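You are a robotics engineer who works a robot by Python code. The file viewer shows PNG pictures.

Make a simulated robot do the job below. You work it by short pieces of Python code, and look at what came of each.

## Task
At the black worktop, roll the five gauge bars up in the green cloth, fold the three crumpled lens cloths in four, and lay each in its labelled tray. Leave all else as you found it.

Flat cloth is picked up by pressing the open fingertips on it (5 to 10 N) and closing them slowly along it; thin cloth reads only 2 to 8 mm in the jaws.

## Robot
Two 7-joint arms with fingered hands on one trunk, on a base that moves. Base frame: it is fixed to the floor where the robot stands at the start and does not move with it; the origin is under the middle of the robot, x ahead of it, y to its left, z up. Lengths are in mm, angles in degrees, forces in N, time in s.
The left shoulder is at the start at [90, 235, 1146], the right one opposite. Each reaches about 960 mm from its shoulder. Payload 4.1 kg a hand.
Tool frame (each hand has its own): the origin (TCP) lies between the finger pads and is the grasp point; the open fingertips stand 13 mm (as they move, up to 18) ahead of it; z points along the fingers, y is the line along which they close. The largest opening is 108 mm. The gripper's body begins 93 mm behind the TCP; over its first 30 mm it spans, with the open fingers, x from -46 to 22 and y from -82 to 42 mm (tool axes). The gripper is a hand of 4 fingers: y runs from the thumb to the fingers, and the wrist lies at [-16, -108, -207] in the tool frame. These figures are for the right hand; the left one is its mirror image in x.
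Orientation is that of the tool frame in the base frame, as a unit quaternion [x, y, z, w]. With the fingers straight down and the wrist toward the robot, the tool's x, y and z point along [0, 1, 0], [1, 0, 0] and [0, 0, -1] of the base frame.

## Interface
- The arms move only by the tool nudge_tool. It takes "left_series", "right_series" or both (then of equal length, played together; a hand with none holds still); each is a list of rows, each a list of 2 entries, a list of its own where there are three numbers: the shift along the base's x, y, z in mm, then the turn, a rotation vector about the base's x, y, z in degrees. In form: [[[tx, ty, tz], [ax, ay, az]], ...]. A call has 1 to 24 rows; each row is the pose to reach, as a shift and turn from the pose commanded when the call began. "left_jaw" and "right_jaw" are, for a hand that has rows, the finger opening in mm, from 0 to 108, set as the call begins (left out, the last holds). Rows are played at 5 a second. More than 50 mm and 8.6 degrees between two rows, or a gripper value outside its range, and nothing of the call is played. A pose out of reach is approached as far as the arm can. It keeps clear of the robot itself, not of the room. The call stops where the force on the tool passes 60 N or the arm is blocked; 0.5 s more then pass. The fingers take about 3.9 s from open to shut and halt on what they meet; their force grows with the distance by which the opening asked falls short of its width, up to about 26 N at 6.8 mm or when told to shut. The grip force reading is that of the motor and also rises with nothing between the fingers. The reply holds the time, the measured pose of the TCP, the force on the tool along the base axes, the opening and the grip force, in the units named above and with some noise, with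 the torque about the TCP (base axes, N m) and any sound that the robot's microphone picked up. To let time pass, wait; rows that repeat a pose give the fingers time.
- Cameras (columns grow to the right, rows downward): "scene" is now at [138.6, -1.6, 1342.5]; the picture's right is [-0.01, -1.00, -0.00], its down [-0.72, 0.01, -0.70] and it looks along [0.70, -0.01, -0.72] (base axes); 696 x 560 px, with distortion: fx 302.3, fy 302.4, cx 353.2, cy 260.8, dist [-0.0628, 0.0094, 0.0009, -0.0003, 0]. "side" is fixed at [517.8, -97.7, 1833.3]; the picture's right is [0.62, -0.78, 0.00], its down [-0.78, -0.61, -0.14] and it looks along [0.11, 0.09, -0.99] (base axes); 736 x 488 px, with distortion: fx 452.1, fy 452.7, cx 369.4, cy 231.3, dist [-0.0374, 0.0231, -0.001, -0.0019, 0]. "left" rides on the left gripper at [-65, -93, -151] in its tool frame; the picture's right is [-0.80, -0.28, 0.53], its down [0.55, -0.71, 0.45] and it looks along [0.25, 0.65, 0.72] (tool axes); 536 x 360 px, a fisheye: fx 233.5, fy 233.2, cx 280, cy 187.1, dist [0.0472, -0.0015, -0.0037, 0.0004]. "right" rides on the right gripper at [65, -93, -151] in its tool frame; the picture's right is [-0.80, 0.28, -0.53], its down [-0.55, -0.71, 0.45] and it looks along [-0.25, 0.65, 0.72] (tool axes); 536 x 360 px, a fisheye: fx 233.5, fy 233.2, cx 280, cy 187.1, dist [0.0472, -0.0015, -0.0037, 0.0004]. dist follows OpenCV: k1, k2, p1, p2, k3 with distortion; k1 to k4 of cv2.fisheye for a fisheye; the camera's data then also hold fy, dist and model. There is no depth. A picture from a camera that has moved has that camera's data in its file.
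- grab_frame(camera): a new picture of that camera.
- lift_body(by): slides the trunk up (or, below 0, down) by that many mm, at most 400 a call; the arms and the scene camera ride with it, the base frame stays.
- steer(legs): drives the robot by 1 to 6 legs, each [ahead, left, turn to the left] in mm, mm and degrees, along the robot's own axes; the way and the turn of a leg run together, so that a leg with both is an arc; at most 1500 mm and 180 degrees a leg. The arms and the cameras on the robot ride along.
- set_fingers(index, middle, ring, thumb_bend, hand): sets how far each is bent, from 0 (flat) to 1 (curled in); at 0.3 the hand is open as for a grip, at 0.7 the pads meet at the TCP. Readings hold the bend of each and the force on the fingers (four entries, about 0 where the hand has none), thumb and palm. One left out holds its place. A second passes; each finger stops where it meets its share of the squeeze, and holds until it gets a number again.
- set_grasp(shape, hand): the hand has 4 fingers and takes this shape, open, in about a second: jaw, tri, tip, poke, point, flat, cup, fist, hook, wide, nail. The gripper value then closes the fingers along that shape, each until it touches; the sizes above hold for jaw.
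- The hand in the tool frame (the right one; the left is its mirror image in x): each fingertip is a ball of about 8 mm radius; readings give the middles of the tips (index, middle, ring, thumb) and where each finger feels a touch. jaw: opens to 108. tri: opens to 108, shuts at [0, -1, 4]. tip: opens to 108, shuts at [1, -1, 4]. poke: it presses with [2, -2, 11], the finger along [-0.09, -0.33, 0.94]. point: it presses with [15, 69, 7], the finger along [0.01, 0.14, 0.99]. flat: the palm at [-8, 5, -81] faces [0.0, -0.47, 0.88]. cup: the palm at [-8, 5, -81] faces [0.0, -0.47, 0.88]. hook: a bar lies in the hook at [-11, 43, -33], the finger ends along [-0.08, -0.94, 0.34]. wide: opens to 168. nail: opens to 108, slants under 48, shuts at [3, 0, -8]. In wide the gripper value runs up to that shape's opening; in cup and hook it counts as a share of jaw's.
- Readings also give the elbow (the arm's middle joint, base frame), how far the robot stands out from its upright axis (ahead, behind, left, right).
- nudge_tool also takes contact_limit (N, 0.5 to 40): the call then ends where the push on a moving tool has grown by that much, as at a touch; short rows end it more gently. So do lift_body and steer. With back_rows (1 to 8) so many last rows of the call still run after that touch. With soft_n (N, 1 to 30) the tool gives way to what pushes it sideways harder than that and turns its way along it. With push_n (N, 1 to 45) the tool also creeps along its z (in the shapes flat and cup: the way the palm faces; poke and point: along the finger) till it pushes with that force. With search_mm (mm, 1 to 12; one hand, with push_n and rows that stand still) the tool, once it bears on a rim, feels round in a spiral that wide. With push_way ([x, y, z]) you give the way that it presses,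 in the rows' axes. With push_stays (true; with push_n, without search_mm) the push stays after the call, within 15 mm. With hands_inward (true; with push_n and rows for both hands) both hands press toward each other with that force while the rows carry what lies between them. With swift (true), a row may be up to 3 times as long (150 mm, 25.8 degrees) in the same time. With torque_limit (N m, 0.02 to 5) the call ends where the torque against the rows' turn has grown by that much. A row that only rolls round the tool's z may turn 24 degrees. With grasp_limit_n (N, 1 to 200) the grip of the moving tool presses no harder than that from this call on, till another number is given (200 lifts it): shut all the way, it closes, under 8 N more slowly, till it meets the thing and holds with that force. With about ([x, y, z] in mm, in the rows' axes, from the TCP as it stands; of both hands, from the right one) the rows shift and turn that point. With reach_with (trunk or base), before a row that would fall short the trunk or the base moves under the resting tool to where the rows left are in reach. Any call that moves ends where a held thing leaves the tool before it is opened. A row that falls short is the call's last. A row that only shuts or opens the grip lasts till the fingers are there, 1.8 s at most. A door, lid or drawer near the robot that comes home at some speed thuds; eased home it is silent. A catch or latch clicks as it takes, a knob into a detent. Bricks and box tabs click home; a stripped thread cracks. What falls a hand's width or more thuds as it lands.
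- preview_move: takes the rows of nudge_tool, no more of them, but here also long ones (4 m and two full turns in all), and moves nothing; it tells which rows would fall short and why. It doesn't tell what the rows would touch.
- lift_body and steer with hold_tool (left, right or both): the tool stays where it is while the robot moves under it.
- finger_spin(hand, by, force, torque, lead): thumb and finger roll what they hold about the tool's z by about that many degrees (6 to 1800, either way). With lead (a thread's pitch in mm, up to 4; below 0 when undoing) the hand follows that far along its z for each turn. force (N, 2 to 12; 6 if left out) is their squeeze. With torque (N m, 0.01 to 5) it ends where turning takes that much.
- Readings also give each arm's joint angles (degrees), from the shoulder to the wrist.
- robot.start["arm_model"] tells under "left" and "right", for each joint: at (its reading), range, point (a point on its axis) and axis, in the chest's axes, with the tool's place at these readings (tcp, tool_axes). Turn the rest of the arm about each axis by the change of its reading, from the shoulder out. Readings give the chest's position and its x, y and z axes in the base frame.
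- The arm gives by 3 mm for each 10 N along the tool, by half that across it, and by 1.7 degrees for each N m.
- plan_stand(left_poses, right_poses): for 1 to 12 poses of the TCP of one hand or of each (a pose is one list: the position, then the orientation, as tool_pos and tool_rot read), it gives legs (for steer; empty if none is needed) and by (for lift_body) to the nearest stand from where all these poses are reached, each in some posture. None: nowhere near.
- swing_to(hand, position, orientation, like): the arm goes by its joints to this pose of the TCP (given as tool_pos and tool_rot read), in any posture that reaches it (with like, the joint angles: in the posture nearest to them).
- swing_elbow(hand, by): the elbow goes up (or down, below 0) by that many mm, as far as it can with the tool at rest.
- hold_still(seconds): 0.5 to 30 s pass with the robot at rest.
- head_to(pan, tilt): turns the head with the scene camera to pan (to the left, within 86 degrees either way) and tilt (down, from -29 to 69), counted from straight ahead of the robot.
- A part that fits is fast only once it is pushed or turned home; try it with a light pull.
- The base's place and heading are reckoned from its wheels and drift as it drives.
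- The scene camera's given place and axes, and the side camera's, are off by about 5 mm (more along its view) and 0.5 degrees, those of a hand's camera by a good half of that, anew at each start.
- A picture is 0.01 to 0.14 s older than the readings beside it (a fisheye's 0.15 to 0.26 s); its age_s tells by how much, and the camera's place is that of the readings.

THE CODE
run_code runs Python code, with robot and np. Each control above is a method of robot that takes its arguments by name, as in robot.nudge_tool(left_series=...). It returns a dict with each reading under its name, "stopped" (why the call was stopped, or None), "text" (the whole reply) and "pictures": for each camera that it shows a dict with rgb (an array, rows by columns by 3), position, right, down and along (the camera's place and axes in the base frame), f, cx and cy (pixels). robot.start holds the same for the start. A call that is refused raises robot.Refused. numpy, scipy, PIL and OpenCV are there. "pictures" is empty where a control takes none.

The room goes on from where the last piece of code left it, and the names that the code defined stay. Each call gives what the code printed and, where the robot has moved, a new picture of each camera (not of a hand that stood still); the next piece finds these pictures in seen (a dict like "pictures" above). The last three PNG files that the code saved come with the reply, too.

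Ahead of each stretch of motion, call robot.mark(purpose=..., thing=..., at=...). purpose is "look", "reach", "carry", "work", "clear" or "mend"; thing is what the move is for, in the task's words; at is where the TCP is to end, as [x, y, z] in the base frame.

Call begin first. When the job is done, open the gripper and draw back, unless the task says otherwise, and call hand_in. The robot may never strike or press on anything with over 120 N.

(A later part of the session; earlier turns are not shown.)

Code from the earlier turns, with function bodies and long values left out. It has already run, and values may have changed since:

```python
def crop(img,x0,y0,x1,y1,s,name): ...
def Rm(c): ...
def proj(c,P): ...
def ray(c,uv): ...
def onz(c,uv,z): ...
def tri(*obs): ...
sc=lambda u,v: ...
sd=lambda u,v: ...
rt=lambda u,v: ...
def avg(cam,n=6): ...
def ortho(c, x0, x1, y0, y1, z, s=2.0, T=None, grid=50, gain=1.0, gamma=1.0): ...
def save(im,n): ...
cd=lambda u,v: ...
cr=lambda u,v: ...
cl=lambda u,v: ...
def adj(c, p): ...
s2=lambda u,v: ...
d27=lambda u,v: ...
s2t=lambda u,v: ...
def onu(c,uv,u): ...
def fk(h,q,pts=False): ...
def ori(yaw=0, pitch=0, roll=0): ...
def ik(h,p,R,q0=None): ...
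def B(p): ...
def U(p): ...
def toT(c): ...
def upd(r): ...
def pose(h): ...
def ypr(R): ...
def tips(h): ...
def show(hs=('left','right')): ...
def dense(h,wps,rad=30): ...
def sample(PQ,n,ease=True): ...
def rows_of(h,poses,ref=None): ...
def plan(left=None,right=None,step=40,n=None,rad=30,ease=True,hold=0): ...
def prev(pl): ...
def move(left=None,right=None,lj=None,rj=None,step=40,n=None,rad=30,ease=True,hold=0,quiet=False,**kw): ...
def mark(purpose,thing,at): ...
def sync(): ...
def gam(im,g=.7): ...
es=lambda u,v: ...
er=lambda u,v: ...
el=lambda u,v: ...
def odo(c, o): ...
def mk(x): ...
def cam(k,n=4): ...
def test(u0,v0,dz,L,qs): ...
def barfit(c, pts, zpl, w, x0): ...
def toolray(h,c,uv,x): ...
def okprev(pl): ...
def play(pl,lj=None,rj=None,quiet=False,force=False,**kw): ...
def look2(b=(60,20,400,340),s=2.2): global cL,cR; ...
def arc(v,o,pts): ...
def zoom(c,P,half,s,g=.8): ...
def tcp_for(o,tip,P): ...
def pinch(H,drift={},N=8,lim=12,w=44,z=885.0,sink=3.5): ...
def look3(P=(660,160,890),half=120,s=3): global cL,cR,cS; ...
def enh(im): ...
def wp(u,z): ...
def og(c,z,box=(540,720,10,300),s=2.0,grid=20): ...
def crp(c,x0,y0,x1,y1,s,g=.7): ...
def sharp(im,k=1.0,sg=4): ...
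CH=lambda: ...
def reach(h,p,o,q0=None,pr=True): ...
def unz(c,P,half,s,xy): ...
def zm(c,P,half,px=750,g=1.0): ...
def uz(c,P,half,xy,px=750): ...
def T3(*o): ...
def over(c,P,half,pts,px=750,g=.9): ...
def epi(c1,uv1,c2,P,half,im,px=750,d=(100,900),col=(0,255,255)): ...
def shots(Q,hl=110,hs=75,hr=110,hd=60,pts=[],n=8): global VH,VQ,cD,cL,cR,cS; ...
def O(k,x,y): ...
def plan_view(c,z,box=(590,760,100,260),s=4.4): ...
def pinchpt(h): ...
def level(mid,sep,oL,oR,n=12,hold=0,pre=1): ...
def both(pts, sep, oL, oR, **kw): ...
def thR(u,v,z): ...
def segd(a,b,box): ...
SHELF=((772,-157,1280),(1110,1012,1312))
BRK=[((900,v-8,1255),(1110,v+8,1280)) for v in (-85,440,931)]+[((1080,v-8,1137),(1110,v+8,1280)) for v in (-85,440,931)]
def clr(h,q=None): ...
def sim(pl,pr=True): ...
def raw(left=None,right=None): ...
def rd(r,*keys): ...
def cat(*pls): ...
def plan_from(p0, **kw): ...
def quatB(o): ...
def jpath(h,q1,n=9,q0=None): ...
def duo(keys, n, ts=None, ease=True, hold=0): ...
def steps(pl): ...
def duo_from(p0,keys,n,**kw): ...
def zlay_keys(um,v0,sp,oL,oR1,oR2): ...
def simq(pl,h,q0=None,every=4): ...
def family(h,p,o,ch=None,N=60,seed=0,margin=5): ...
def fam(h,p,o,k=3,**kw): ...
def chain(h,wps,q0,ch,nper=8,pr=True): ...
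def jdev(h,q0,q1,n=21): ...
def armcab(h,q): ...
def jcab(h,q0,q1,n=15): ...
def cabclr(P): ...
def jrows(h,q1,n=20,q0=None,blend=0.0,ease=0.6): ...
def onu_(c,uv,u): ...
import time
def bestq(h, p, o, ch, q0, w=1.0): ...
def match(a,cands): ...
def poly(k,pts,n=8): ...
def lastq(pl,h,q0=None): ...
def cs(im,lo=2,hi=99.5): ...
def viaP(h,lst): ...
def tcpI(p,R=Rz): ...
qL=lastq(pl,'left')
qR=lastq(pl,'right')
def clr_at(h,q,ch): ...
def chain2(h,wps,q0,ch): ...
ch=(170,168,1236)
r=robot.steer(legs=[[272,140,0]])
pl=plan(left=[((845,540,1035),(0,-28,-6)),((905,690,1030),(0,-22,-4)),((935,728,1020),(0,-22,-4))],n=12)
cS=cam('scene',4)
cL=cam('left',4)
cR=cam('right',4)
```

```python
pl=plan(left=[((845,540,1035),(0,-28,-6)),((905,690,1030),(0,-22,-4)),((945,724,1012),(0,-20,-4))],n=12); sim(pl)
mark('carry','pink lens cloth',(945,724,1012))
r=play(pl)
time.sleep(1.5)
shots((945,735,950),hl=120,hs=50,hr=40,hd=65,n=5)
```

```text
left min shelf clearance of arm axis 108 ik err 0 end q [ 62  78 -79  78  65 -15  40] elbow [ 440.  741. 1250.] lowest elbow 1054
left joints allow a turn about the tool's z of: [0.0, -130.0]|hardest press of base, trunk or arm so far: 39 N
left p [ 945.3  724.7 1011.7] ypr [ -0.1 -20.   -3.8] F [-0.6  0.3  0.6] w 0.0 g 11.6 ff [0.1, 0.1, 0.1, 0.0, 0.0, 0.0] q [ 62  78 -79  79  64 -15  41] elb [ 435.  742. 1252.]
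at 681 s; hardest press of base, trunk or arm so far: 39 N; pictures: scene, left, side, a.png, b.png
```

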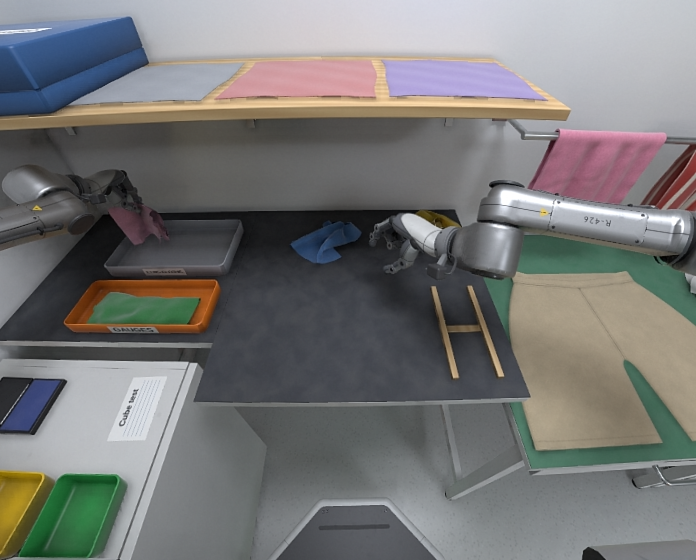

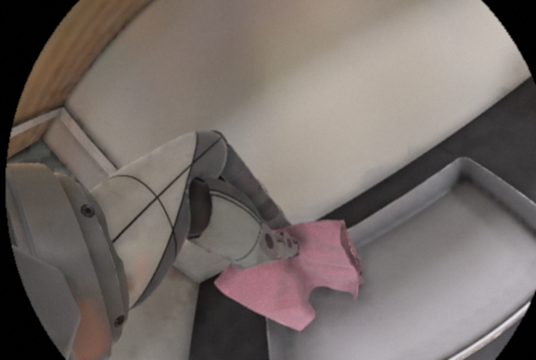

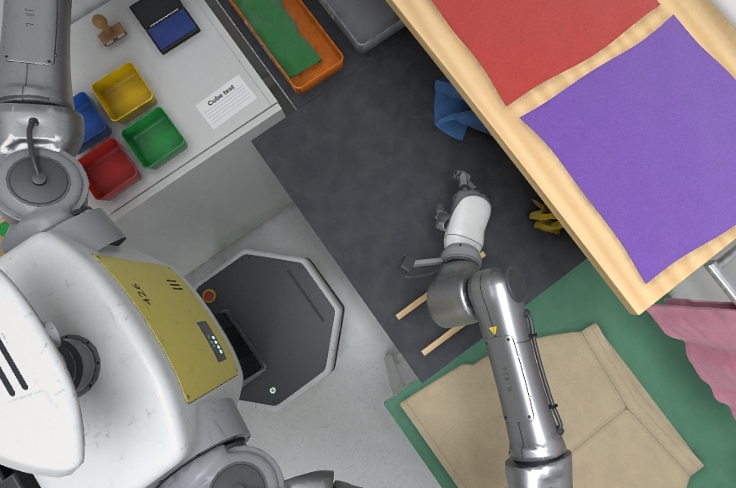

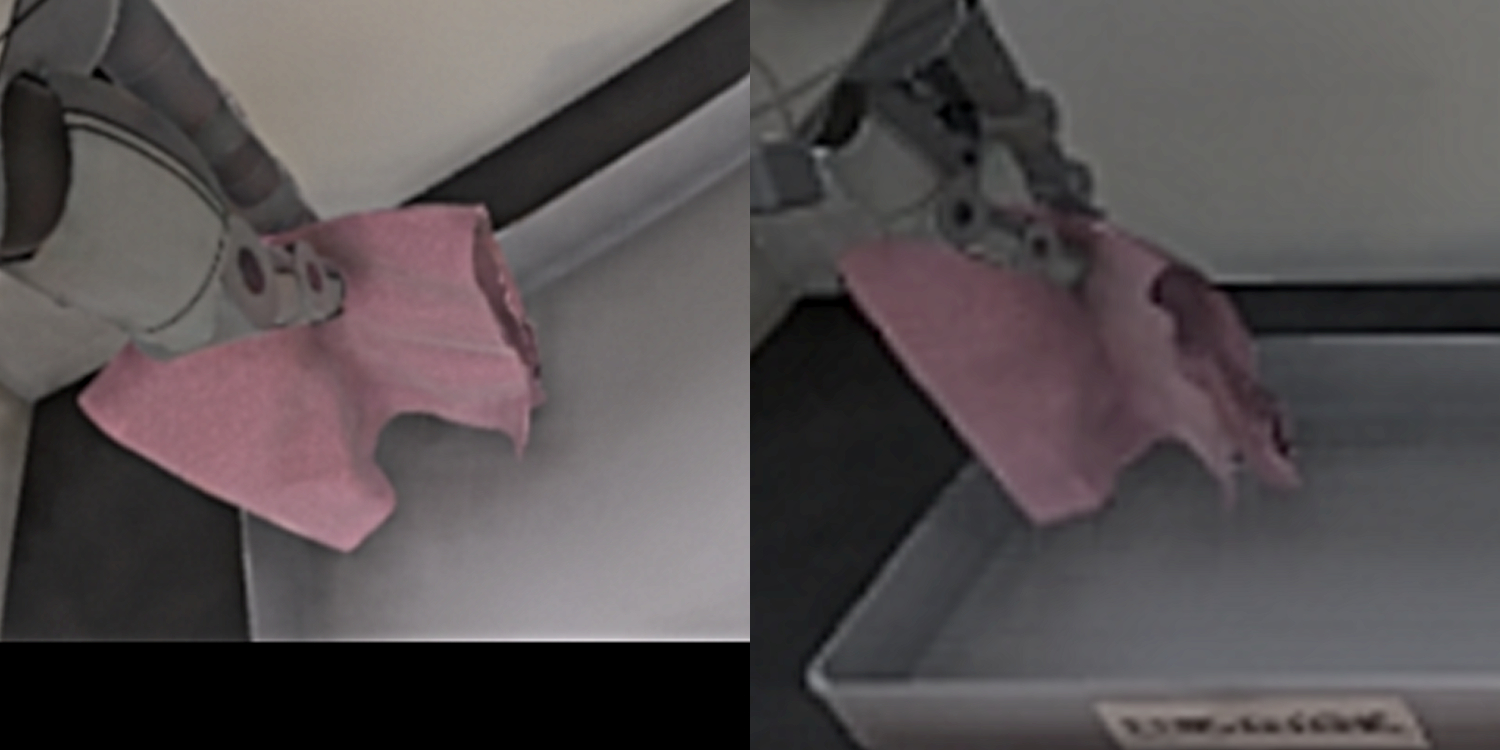

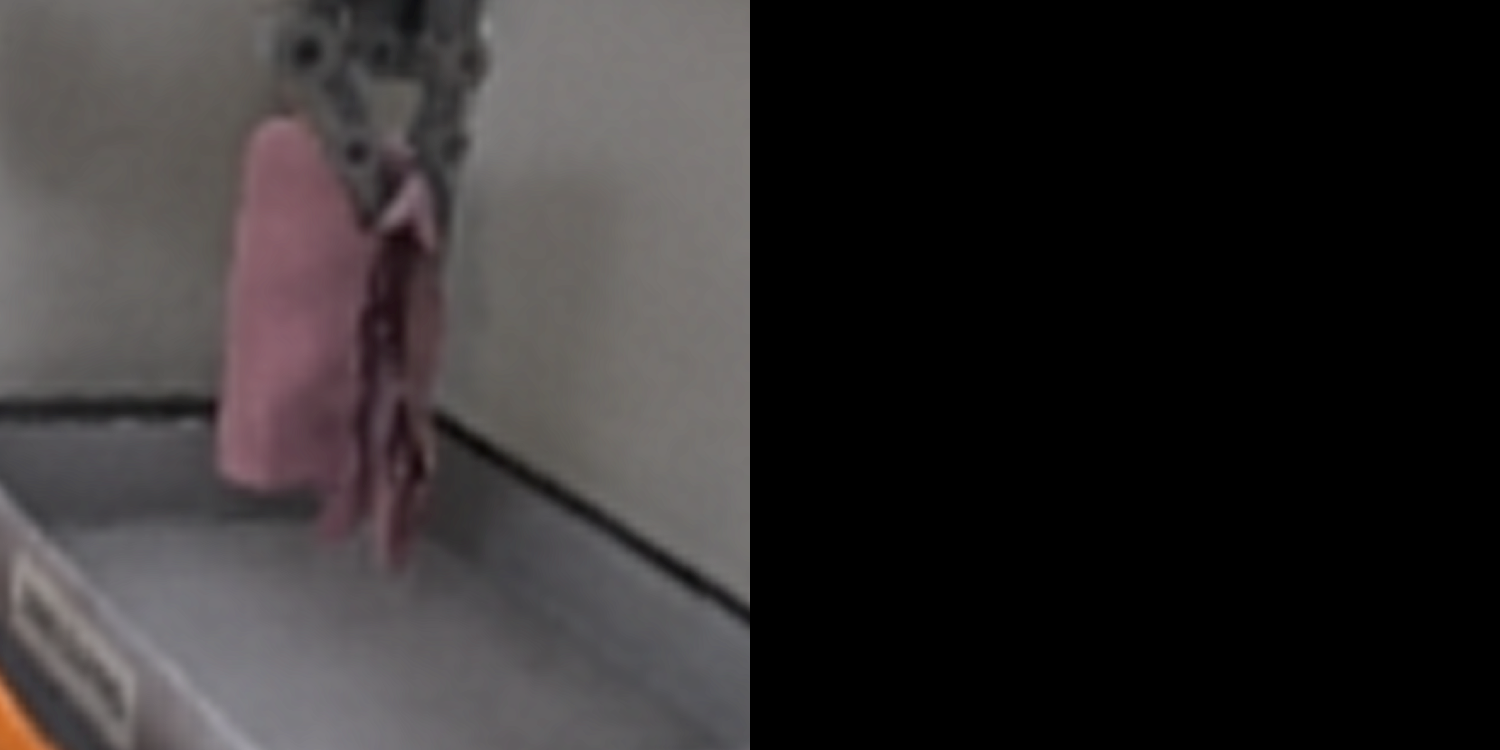

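```python
print('left bottom');T3(O('S',1038,525),O('L',345,550),O('R',225,480))
print('left bottom 2');T3(O('S',1110,500),O('L',395,500))
print('arch');T3(O('S',1165,438),O('L',405,413))
print('right bottom layer1');T3(O('S',1230,500),O('L',520,460),O('R',330,540))
print('right bottom layer4');T3(O('S',1298,487),O('L',545,405),O('R',395,570))
print('nose left');T3(O('S',838,258),O('L',80,400))
print('nose right');T3(O('S',1165,270),O('L',483,208),O('R',410,200))
print(cL['position'],cR['position'])
```

```text
left bottom
[915.9 778.8 902.6] [1.  0.2 1. ]
left bottom 2
[926.3 754.8 905.5] [1. 1.]
arch
[952.1 740.6 914. ] [0.1 0.1]
right bottom layer1
[924.  708.7 903.2] [3.3 3.4 0.7]
right bottom layer4
[942.1 694.4 895.9] [2.3 2.5 0.7]
nose left
[ 918.3  787.8 1022.9] [0.3 0.3]
nose right
[ 917.4  675.9 1016.7] [1.6 0.8 1. ]
[ 800.3  669.3 1128.3] [ 611.4   59.4 1119.2]
at 681 s; hardest press of base, trunk or arm so far: 39 N; pictures: none, as the robot has not moved
```

```python
pl=plan(left=[((982,722,1006),(0,-20,-4)),((966,722,978),(0,-17,-4)),((938,722,953),(0,-13,-4)),((905,722,922),(0,-10,-4)),((885,722,900),(0,-8,-4)),((874,722,893),(0,-8,-4))],n=14,rad=10); sim(pl); steps(pl)
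mark('carry','pink lens cloth',(874,722,893))
r=play(pl)
shots((915,735,890),hl=130,hs=50,hr=40,hd=65,n=6)
```

```text
left min shelf clearance of arm axis 107 ik err 0 end q [ 54  77 -83  82  64 -16  42] elbow [ 426.  749. 1224.] lowest elbow 1224
left max step 16 deg 1.7
left joints allow a turn about the tool's z of: [0.0, -140.0]|hardest press of base, trunk or arm so far: 39 N
left p [874.5 722.1 893.4] ypr [ 0.  -8.1 -3.9] F [-0.4  1.4  2.5] w 0.0 g 12.0 ff [0.0, 0.0, 0.0, 0.0, 0.1, 0.0] q [ 56  78 -84  83  62 -16  44] elb [ 422.  749. 1227.]
at 685 s; hardest press of base, trunk or arm so far: 39 N; pictures: scene, left, side, a.png, b.png
```

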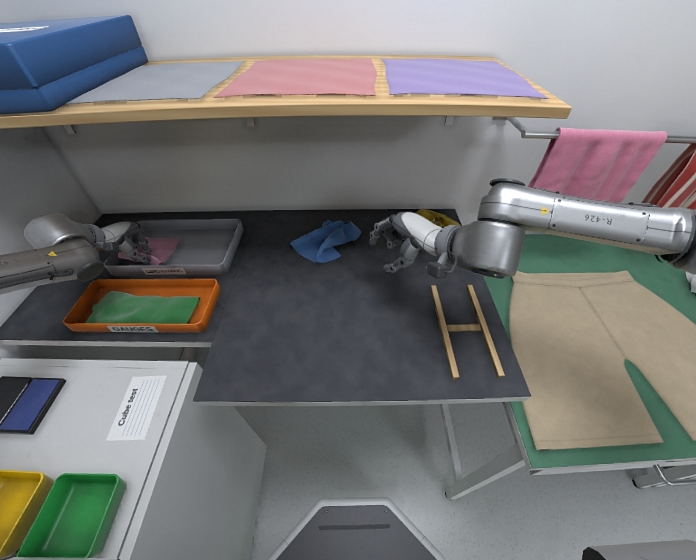

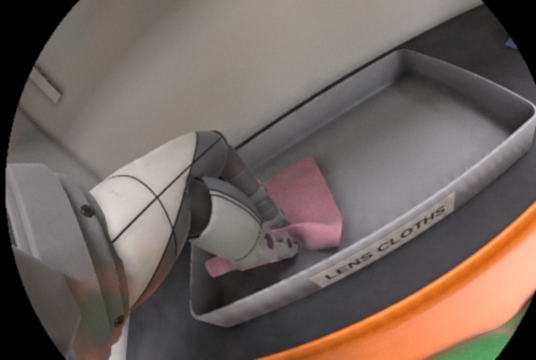

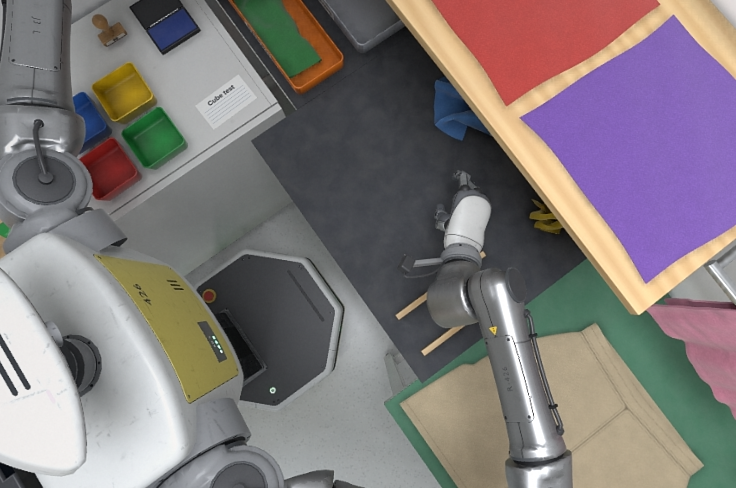

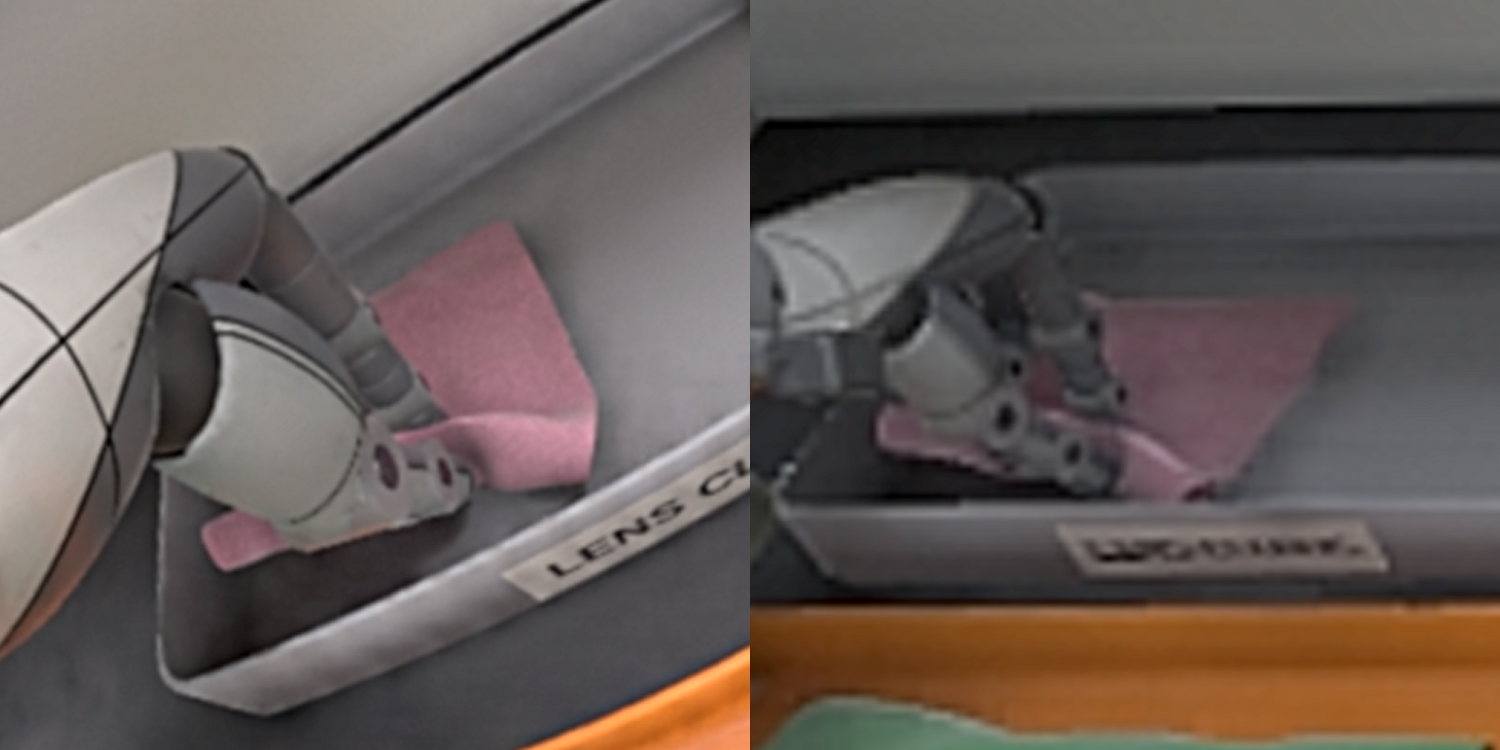

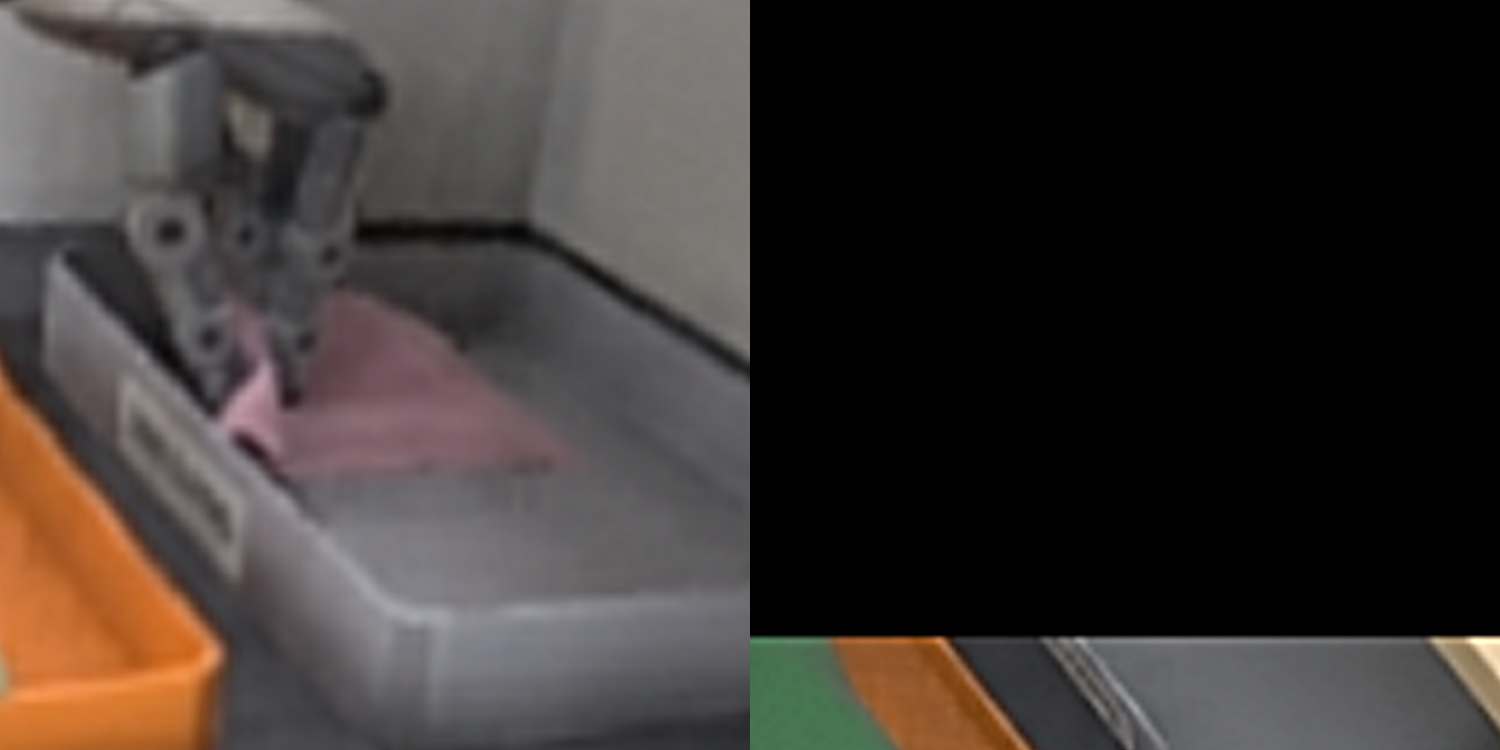

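```python
import inspect
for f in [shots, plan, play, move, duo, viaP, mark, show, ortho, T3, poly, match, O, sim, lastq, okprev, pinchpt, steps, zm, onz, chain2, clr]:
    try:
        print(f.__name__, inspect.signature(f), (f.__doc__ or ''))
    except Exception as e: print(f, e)
show()
```

```text
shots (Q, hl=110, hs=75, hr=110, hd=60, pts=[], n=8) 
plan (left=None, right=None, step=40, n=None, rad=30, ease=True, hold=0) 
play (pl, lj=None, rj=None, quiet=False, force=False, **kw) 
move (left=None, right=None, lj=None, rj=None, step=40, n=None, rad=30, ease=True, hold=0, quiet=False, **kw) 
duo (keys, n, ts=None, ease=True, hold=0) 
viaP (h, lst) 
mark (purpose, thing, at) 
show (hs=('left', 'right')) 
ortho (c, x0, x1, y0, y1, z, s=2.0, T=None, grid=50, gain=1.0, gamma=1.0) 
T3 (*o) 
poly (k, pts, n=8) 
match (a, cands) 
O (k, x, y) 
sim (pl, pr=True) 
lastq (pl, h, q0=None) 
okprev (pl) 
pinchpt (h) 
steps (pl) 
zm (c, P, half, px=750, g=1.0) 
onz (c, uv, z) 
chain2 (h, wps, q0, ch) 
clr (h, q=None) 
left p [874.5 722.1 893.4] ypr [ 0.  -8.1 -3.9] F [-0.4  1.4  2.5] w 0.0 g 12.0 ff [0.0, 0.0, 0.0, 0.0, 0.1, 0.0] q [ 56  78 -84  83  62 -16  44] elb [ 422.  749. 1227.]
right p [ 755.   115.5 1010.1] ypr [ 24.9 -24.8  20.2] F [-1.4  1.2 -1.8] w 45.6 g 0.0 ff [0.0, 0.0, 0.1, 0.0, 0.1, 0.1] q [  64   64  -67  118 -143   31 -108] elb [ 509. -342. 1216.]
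at 685 s; hardest press of base, trunk or arm so far: 39 N; pictures: none, as the robot has not moved
```

```python
shots(np.array([900,730,885.]),hl=170,hs=90,hr=150,hd=80)
```

```text
at 685 s; hardest press of base, trunk or arm so far: 39 N; pictures: a.png, b.png
```

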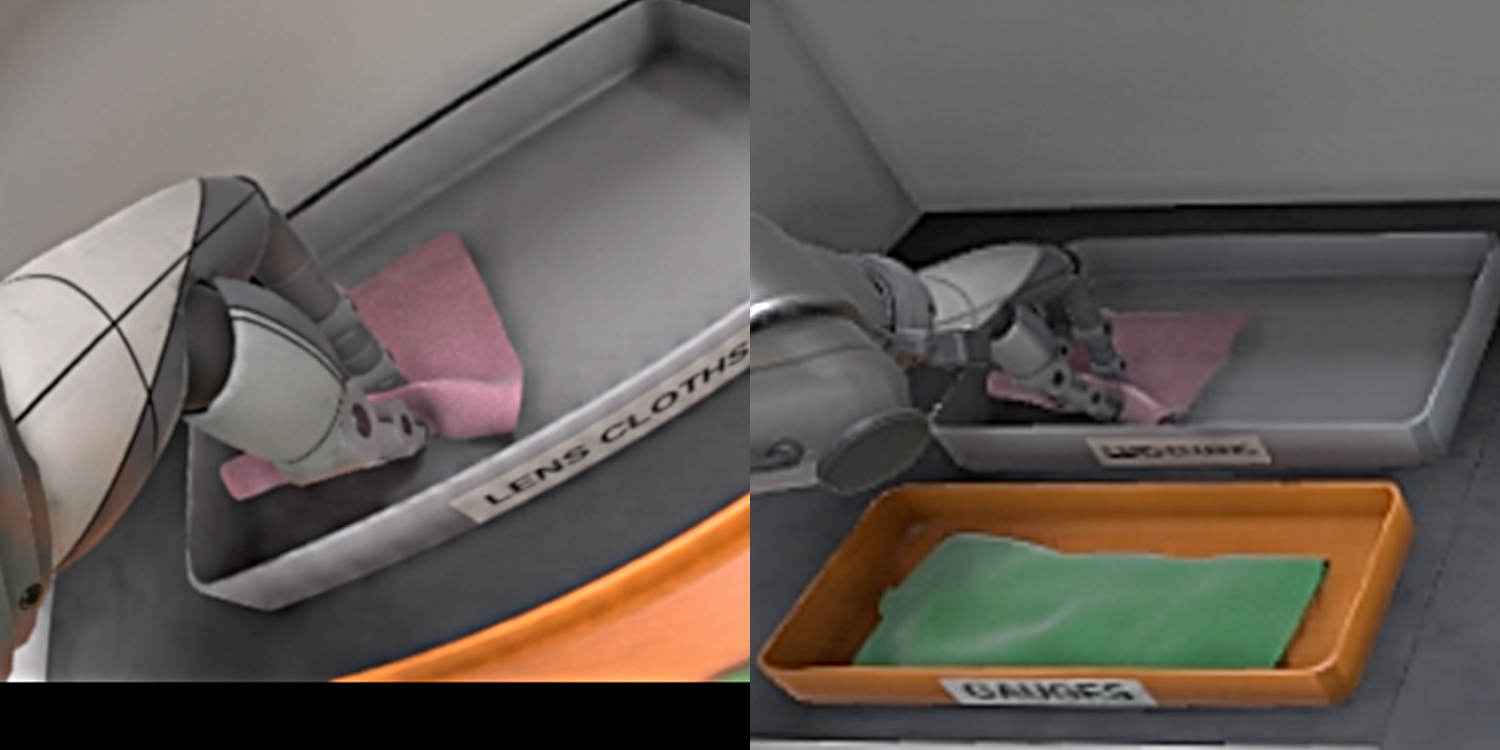

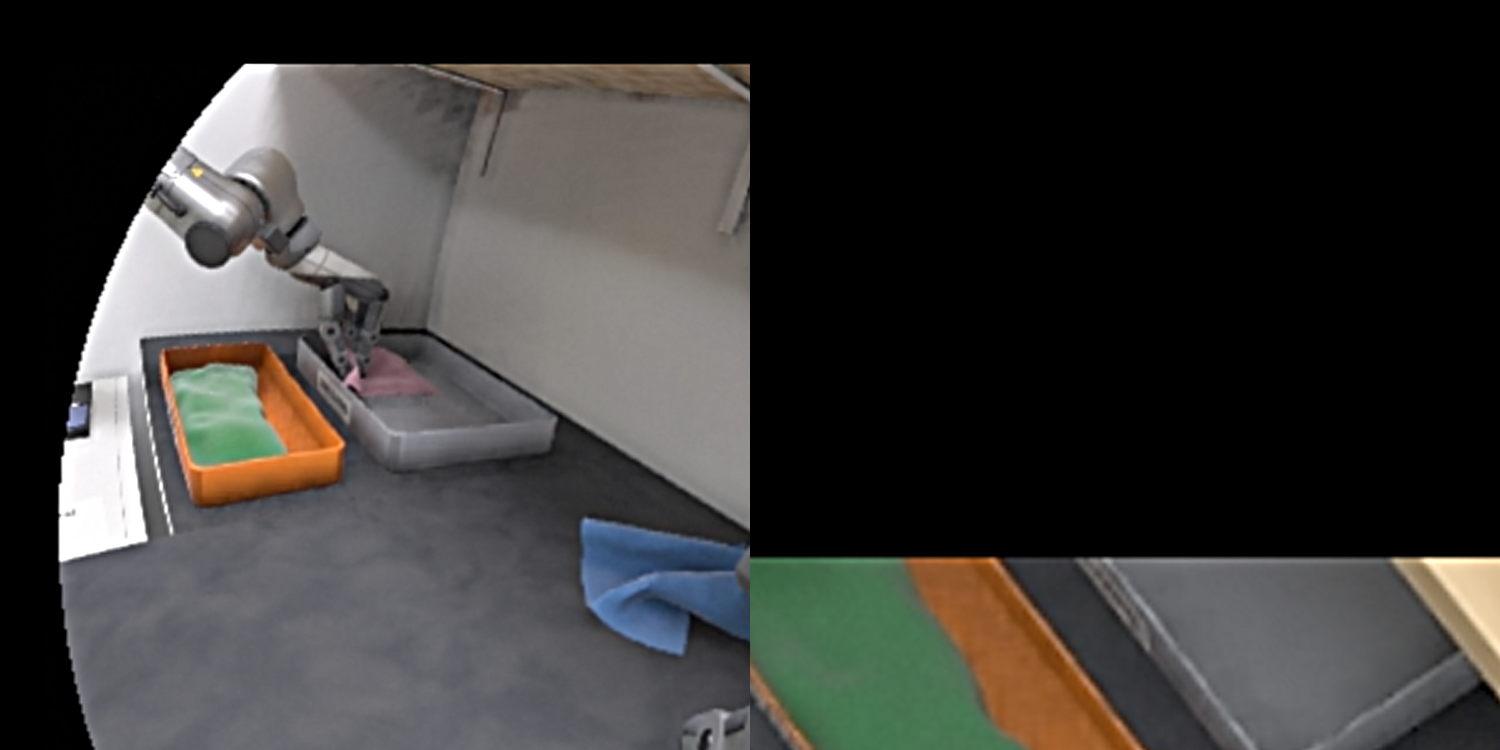

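```python
mark('clear','pink lens cloth',(840,705,985))
pl=raw(left=[((874,722,893.5),(0,-8,-4)),((873.5,722,894),(0,-8,-4)),((873,722,895),(0,-8,-4)),((872,722,897),(0,-8,-4)),((870,722,900),(0,-8,-4)),((867,722,904),(0,-8,-4)),((864,722,911),(0,-8,-4)),((860,721,921),(0,-9,-4)),((856,719,936),(0,-11,-4)),((850,714,955),(0,-13,-4)),((844,709,973),(0,-15,-4)),((840,705,985),(0,-17,-4))])
print(lastq(pl,'left')); sim(pl)
r=play(pl,lj=24)
time.sleep(2)
shots(np.array([900,730,885.]),hl=130,hs=70,hr=60,hd=80)
```

```text
(array([ 43.,  89., -67.,  99.,  38., -17.,  65.]), 172, 0, array([ 353.,  779., 1250.]))
left min shelf clearance of arm axis 161 ik err 0 end q [ 43  89 -67  99  38 -17  65] elbow [ 353.  779. 1250.] lowest elbow 1227
left joints allow a turn about the tool's z of: [10.0, -150.0]|hardest press of base, trunk or arm so far: 39 N
left p [839.8 705.2 985.9] ypr [ -0.2 -17.   -3.9] F [-1.6  1.7 -0.2] w 23.7 g 0.0 ff [0.1, 0.0, 0.0, 0.0, 0.0, 0.0] q [ 44  89 -67  99  38 -17  64] elb [ 348.  779. 1252.]
at 688 s; hardest press of base, trunk or arm so far: 39 N; pictures: scene, left, side, a.png, b.png
```

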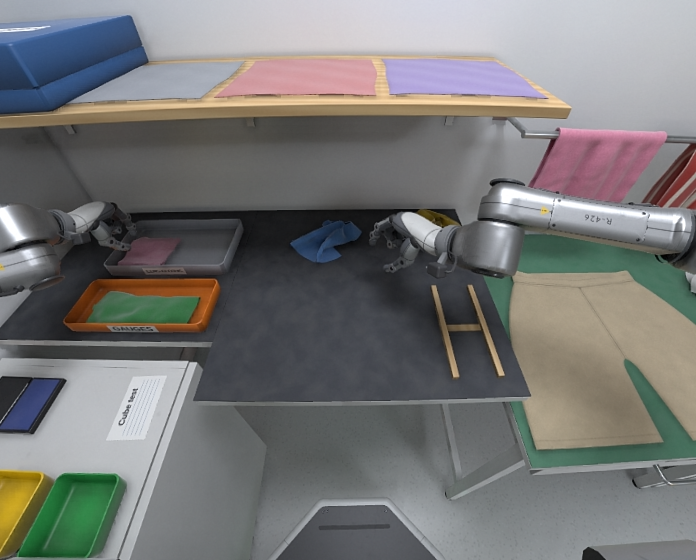

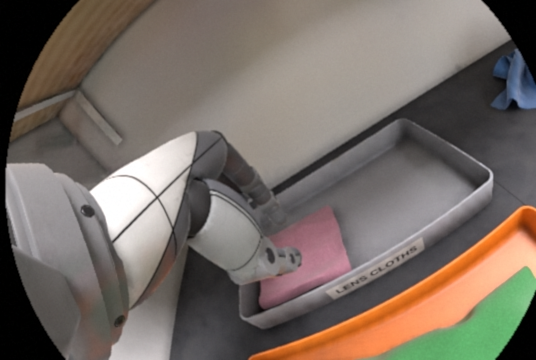

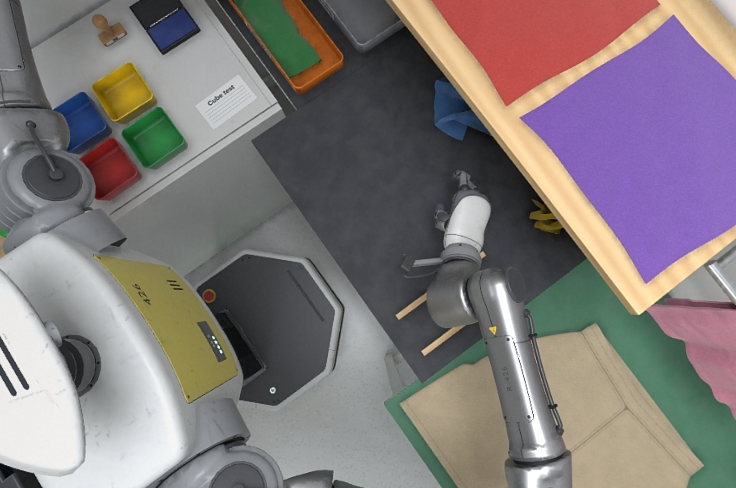

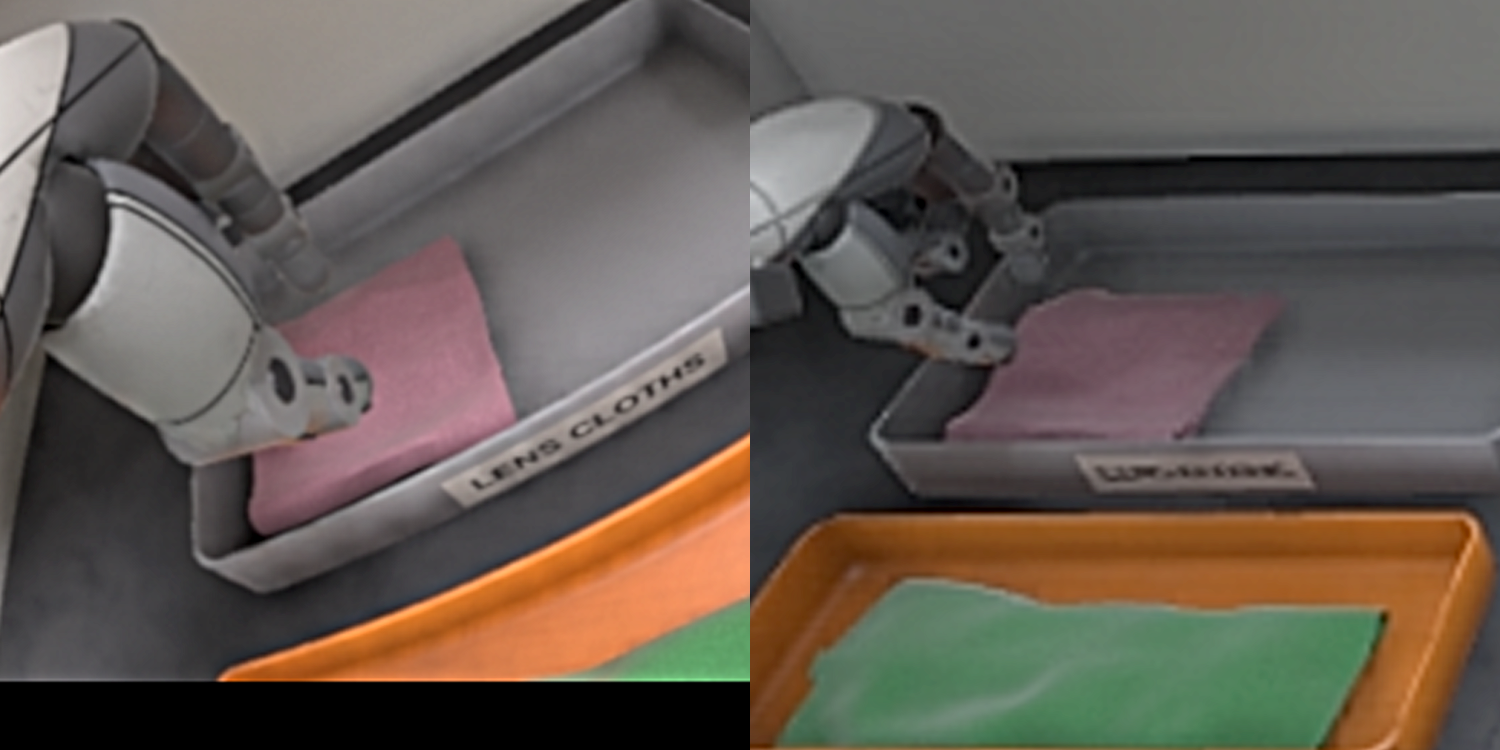

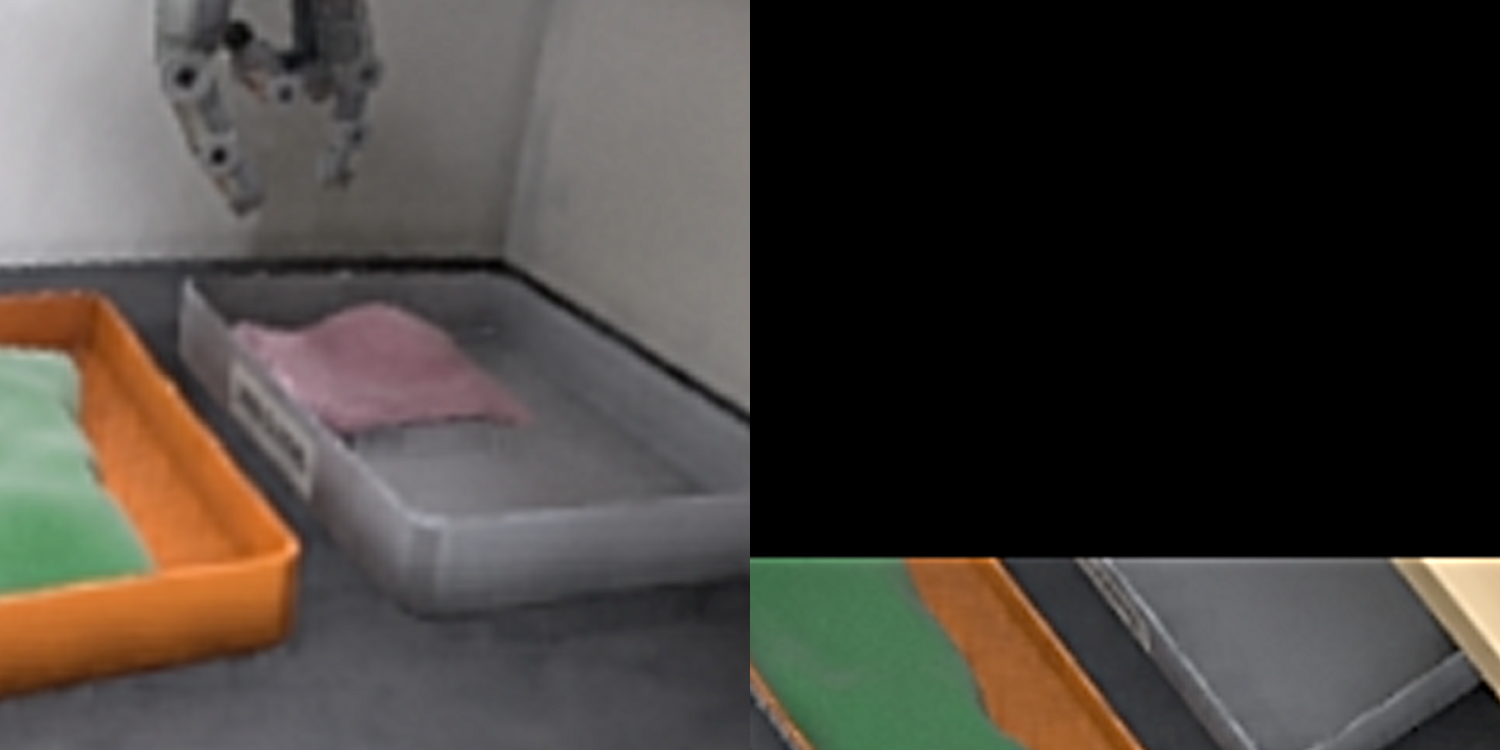

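```python
cS=cam('scene',24); cL=cam('left',24); cR=cam('right',24)
a=ortho(cS,810,1020,640,850,881,s=3.5,grid=25,gamma=.7); b=ortho(cL,810,1020,640,850,881,s=3.5,grid=25,gamma=.8)
save(np.hstack([a,b]),'a.png')
Q=np.array([920,770,885.])
save(np.hstack([zm(cS,Q,35,g=.7),zm(cR,Q,28,g=.8)]),'b.png')
```

```text
at 688 s; hardest press of base, trunk or arm so far: 39 N; pictures: a.png, b.png
```

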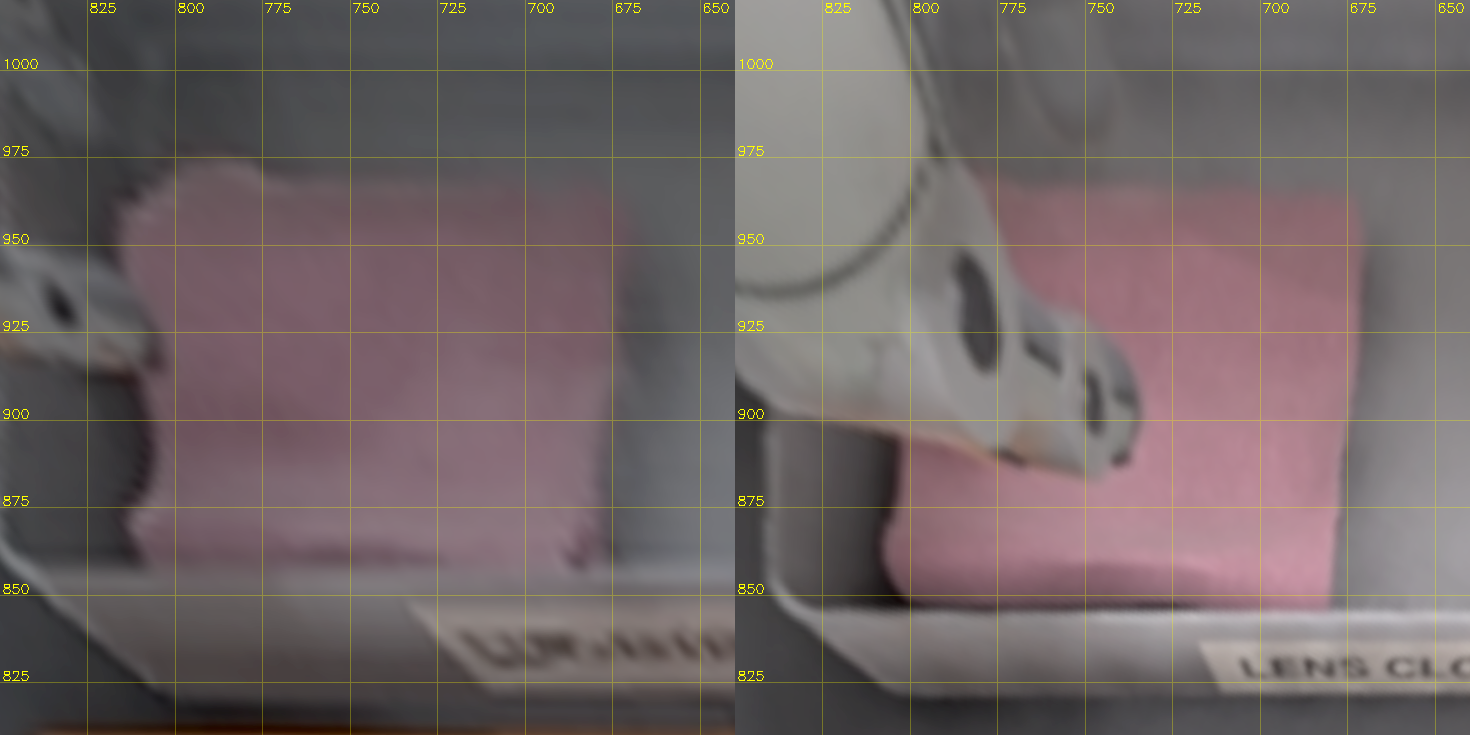

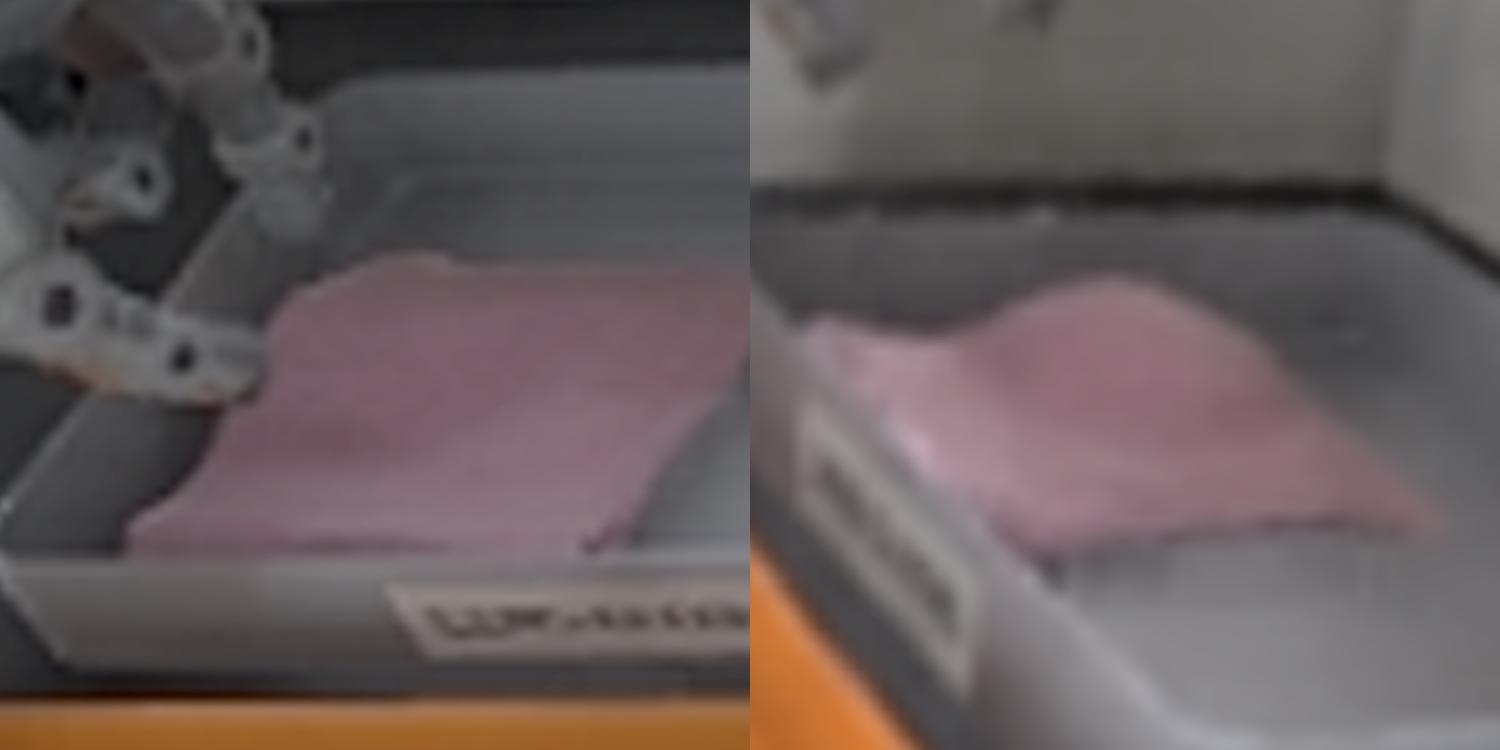

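```python
def camat(h,p,o):
    # hand camera data in the table frame at a given pose
    c=dict(cL if h=='left' else cR); p0,R0_=pose(h); R=ori(*o) if np.ndim(o)==1 else o; D=R@R0_.T
    c['position']=np.array(p,float)+D@(np.array(c['position'])-p0)
    for k in ('right','down','along'): c[k]=D@np.array(c[k])
    return c
print(cL['position'],tips('left'))
for p,o in [((840,705,986),(0,-17,-4)),((850,705,1030),(0,-45,-4)),((860,720,1020),(10,-35,-4)),((860,730,1000),(25,-25,-4)),((870,760,980),(10,-20,-4)),((800,700,1000),(20,-25,-4)),((880,780,960),(0,-15,-4)),((800,720,1000),(15,-30,-4))]:
    c=camat('left',p,o); P=np.array([950,790,885.])
    print(p,o,proj(c,P).round(),np.linalg.norm(P-c['position']).round(),np.round(c['position']))
VQ=Q; VH=dict(L=40,S=35,R=28,D=40)
print(match(O('R',370,275),poly('S',[(750+265,330),(750+300,285),(750+400,250),(750+460,262)])))
```

```text
[ 700.8  650.3 1109.7] [[ 861.1  704.9  986.2]
 [ 821.6  717.1 1032.6]
 [ 815.4  735.3 1039.2]
 [ 820.5  706.4  976.7]]
(840, 705, 986) (0, -17, -4) [262. 247.] 363.0 [ 701.  650. 1110.]
(850, 705, 1030) (0, -45, -4) [296. 315.] 366.0 [ 669.  650. 1074.]
(860, 720, 1020) (10, -35, -4) [305. 284.] 360.0 [ 702.  636. 1095.]
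(860, 730, 1000) (25, -25, -4) [312. 245.] 348.0 [ 743.  615. 1103.]
(870, 760, 980) (10, -20, -4) [305. 239.] 320.0 [ 737.  681. 1096.]
(800, 700, 1000) (20, -25, -4) [297. 226.] 403.0 [ 673.  595. 1103.]
(880, 780, 960) (0, -15, -4) [299. 229.] 296.0 [ 746.  725. 1089.]
(800, 720, 1000) (15, -30, -4) [305. 236.] 394.0 [ 657.  625. 1089.]
(array([923.5, 788.5, 904.2]), np.float64(0.0), 3)
at 688 s; hardest press of base, trunk or arm so far: 39 N; pictures: none, as the robot has not moved
```

```python
for p,o in [((880,770,985),(22,-24,-4)),((890,770,975),(25,-18,-4)),((890,770,985),(30,-22,-4))]:
    c=camat('left',p,o); P=np.array([950,790,885.])
    print(p,o,proj(c,P).round(),np.linalg.norm(P-c['position']).round(),np.round(c['position']))
    pl=plan(left=[(p,o)]); print(lastq(pl,'left')); sim(pl)
mark('look','pink lens cloth',(890,770,980))
pl=plan(left=[((890,770,980),(24,-20,-4))],n=6)
r=play(pl)
cS=cam('scene',16); cL=cam('left',24)
Q=np.array([920,760,885.])
save(np.hstack([zm(cL,Q,70,g=.8),ortho(cL,810,1024,640,854,881,s=3.505,grid=25,gamma=.8)[:750]]),'a.png')
```

```text
(880, 770, 985) (22, -24, -4) [326. 245.] 309.0 [ 759.  662. 1091.]
(array([ 33.,  79., -52.,  89.,  17., -33.,  86.]), 219, 0, array([ 367.,  770., 1185.]))
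left min shelf clearance of arm axis 162 ik err 0 end q [ 33  79 -52  89  17 -33  86] elbow [ 367.  770. 1185.] lowest elbow 1185
(890, 770, 975) (25, -18, -4) [320. 237.] 298.0 [ 785.  661. 1096.]
(array([ 42.,  78., -60.,  87.,  28., -37.,  81.]), 227, 0, array([ 393.,  762., 1200.]))
left min shelf clearance of arm axis 150 ik err 0 end q [ 42  78 -60  87  28 -37  81] elbow [ 393.  762. 1200.] lowest elbow 1200
(890, 770, 985) (30, -22, -4) [330. 245.] 302.0 [ 788.  648. 1096.]
(array([ 39.,  77., -55.,  89.,  19., -43.,  88.]), 225, 0, array([ 389.,  762., 1186.]))
left min shelf clearance of arm axis 154 ik err 0 end q [ 39  77 -55  89  19 -43  88] elbow [ 389.  762. 1186.] lowest elbow 1186
left joints allow a turn about the tool's z of: [30.0, -130.0]|hardest press of base, trunk or arm so far: 39 N
left p [890.2 771.1 980.3] ypr [ 24.  -19.9  -3.9] F [-0.6  0.6  2. ] w 23.7 g 0.0 ff [0.1, 0.0, 0.1, 0.0, 0.0, 0.0] q [ 41  79 -58  88  25 -36  82] elb [ 383.  765. 1200.]
at 691 s; hardest press of base, trunk or arm so far: 39 N; pictures: scene, left, side, a.png
```

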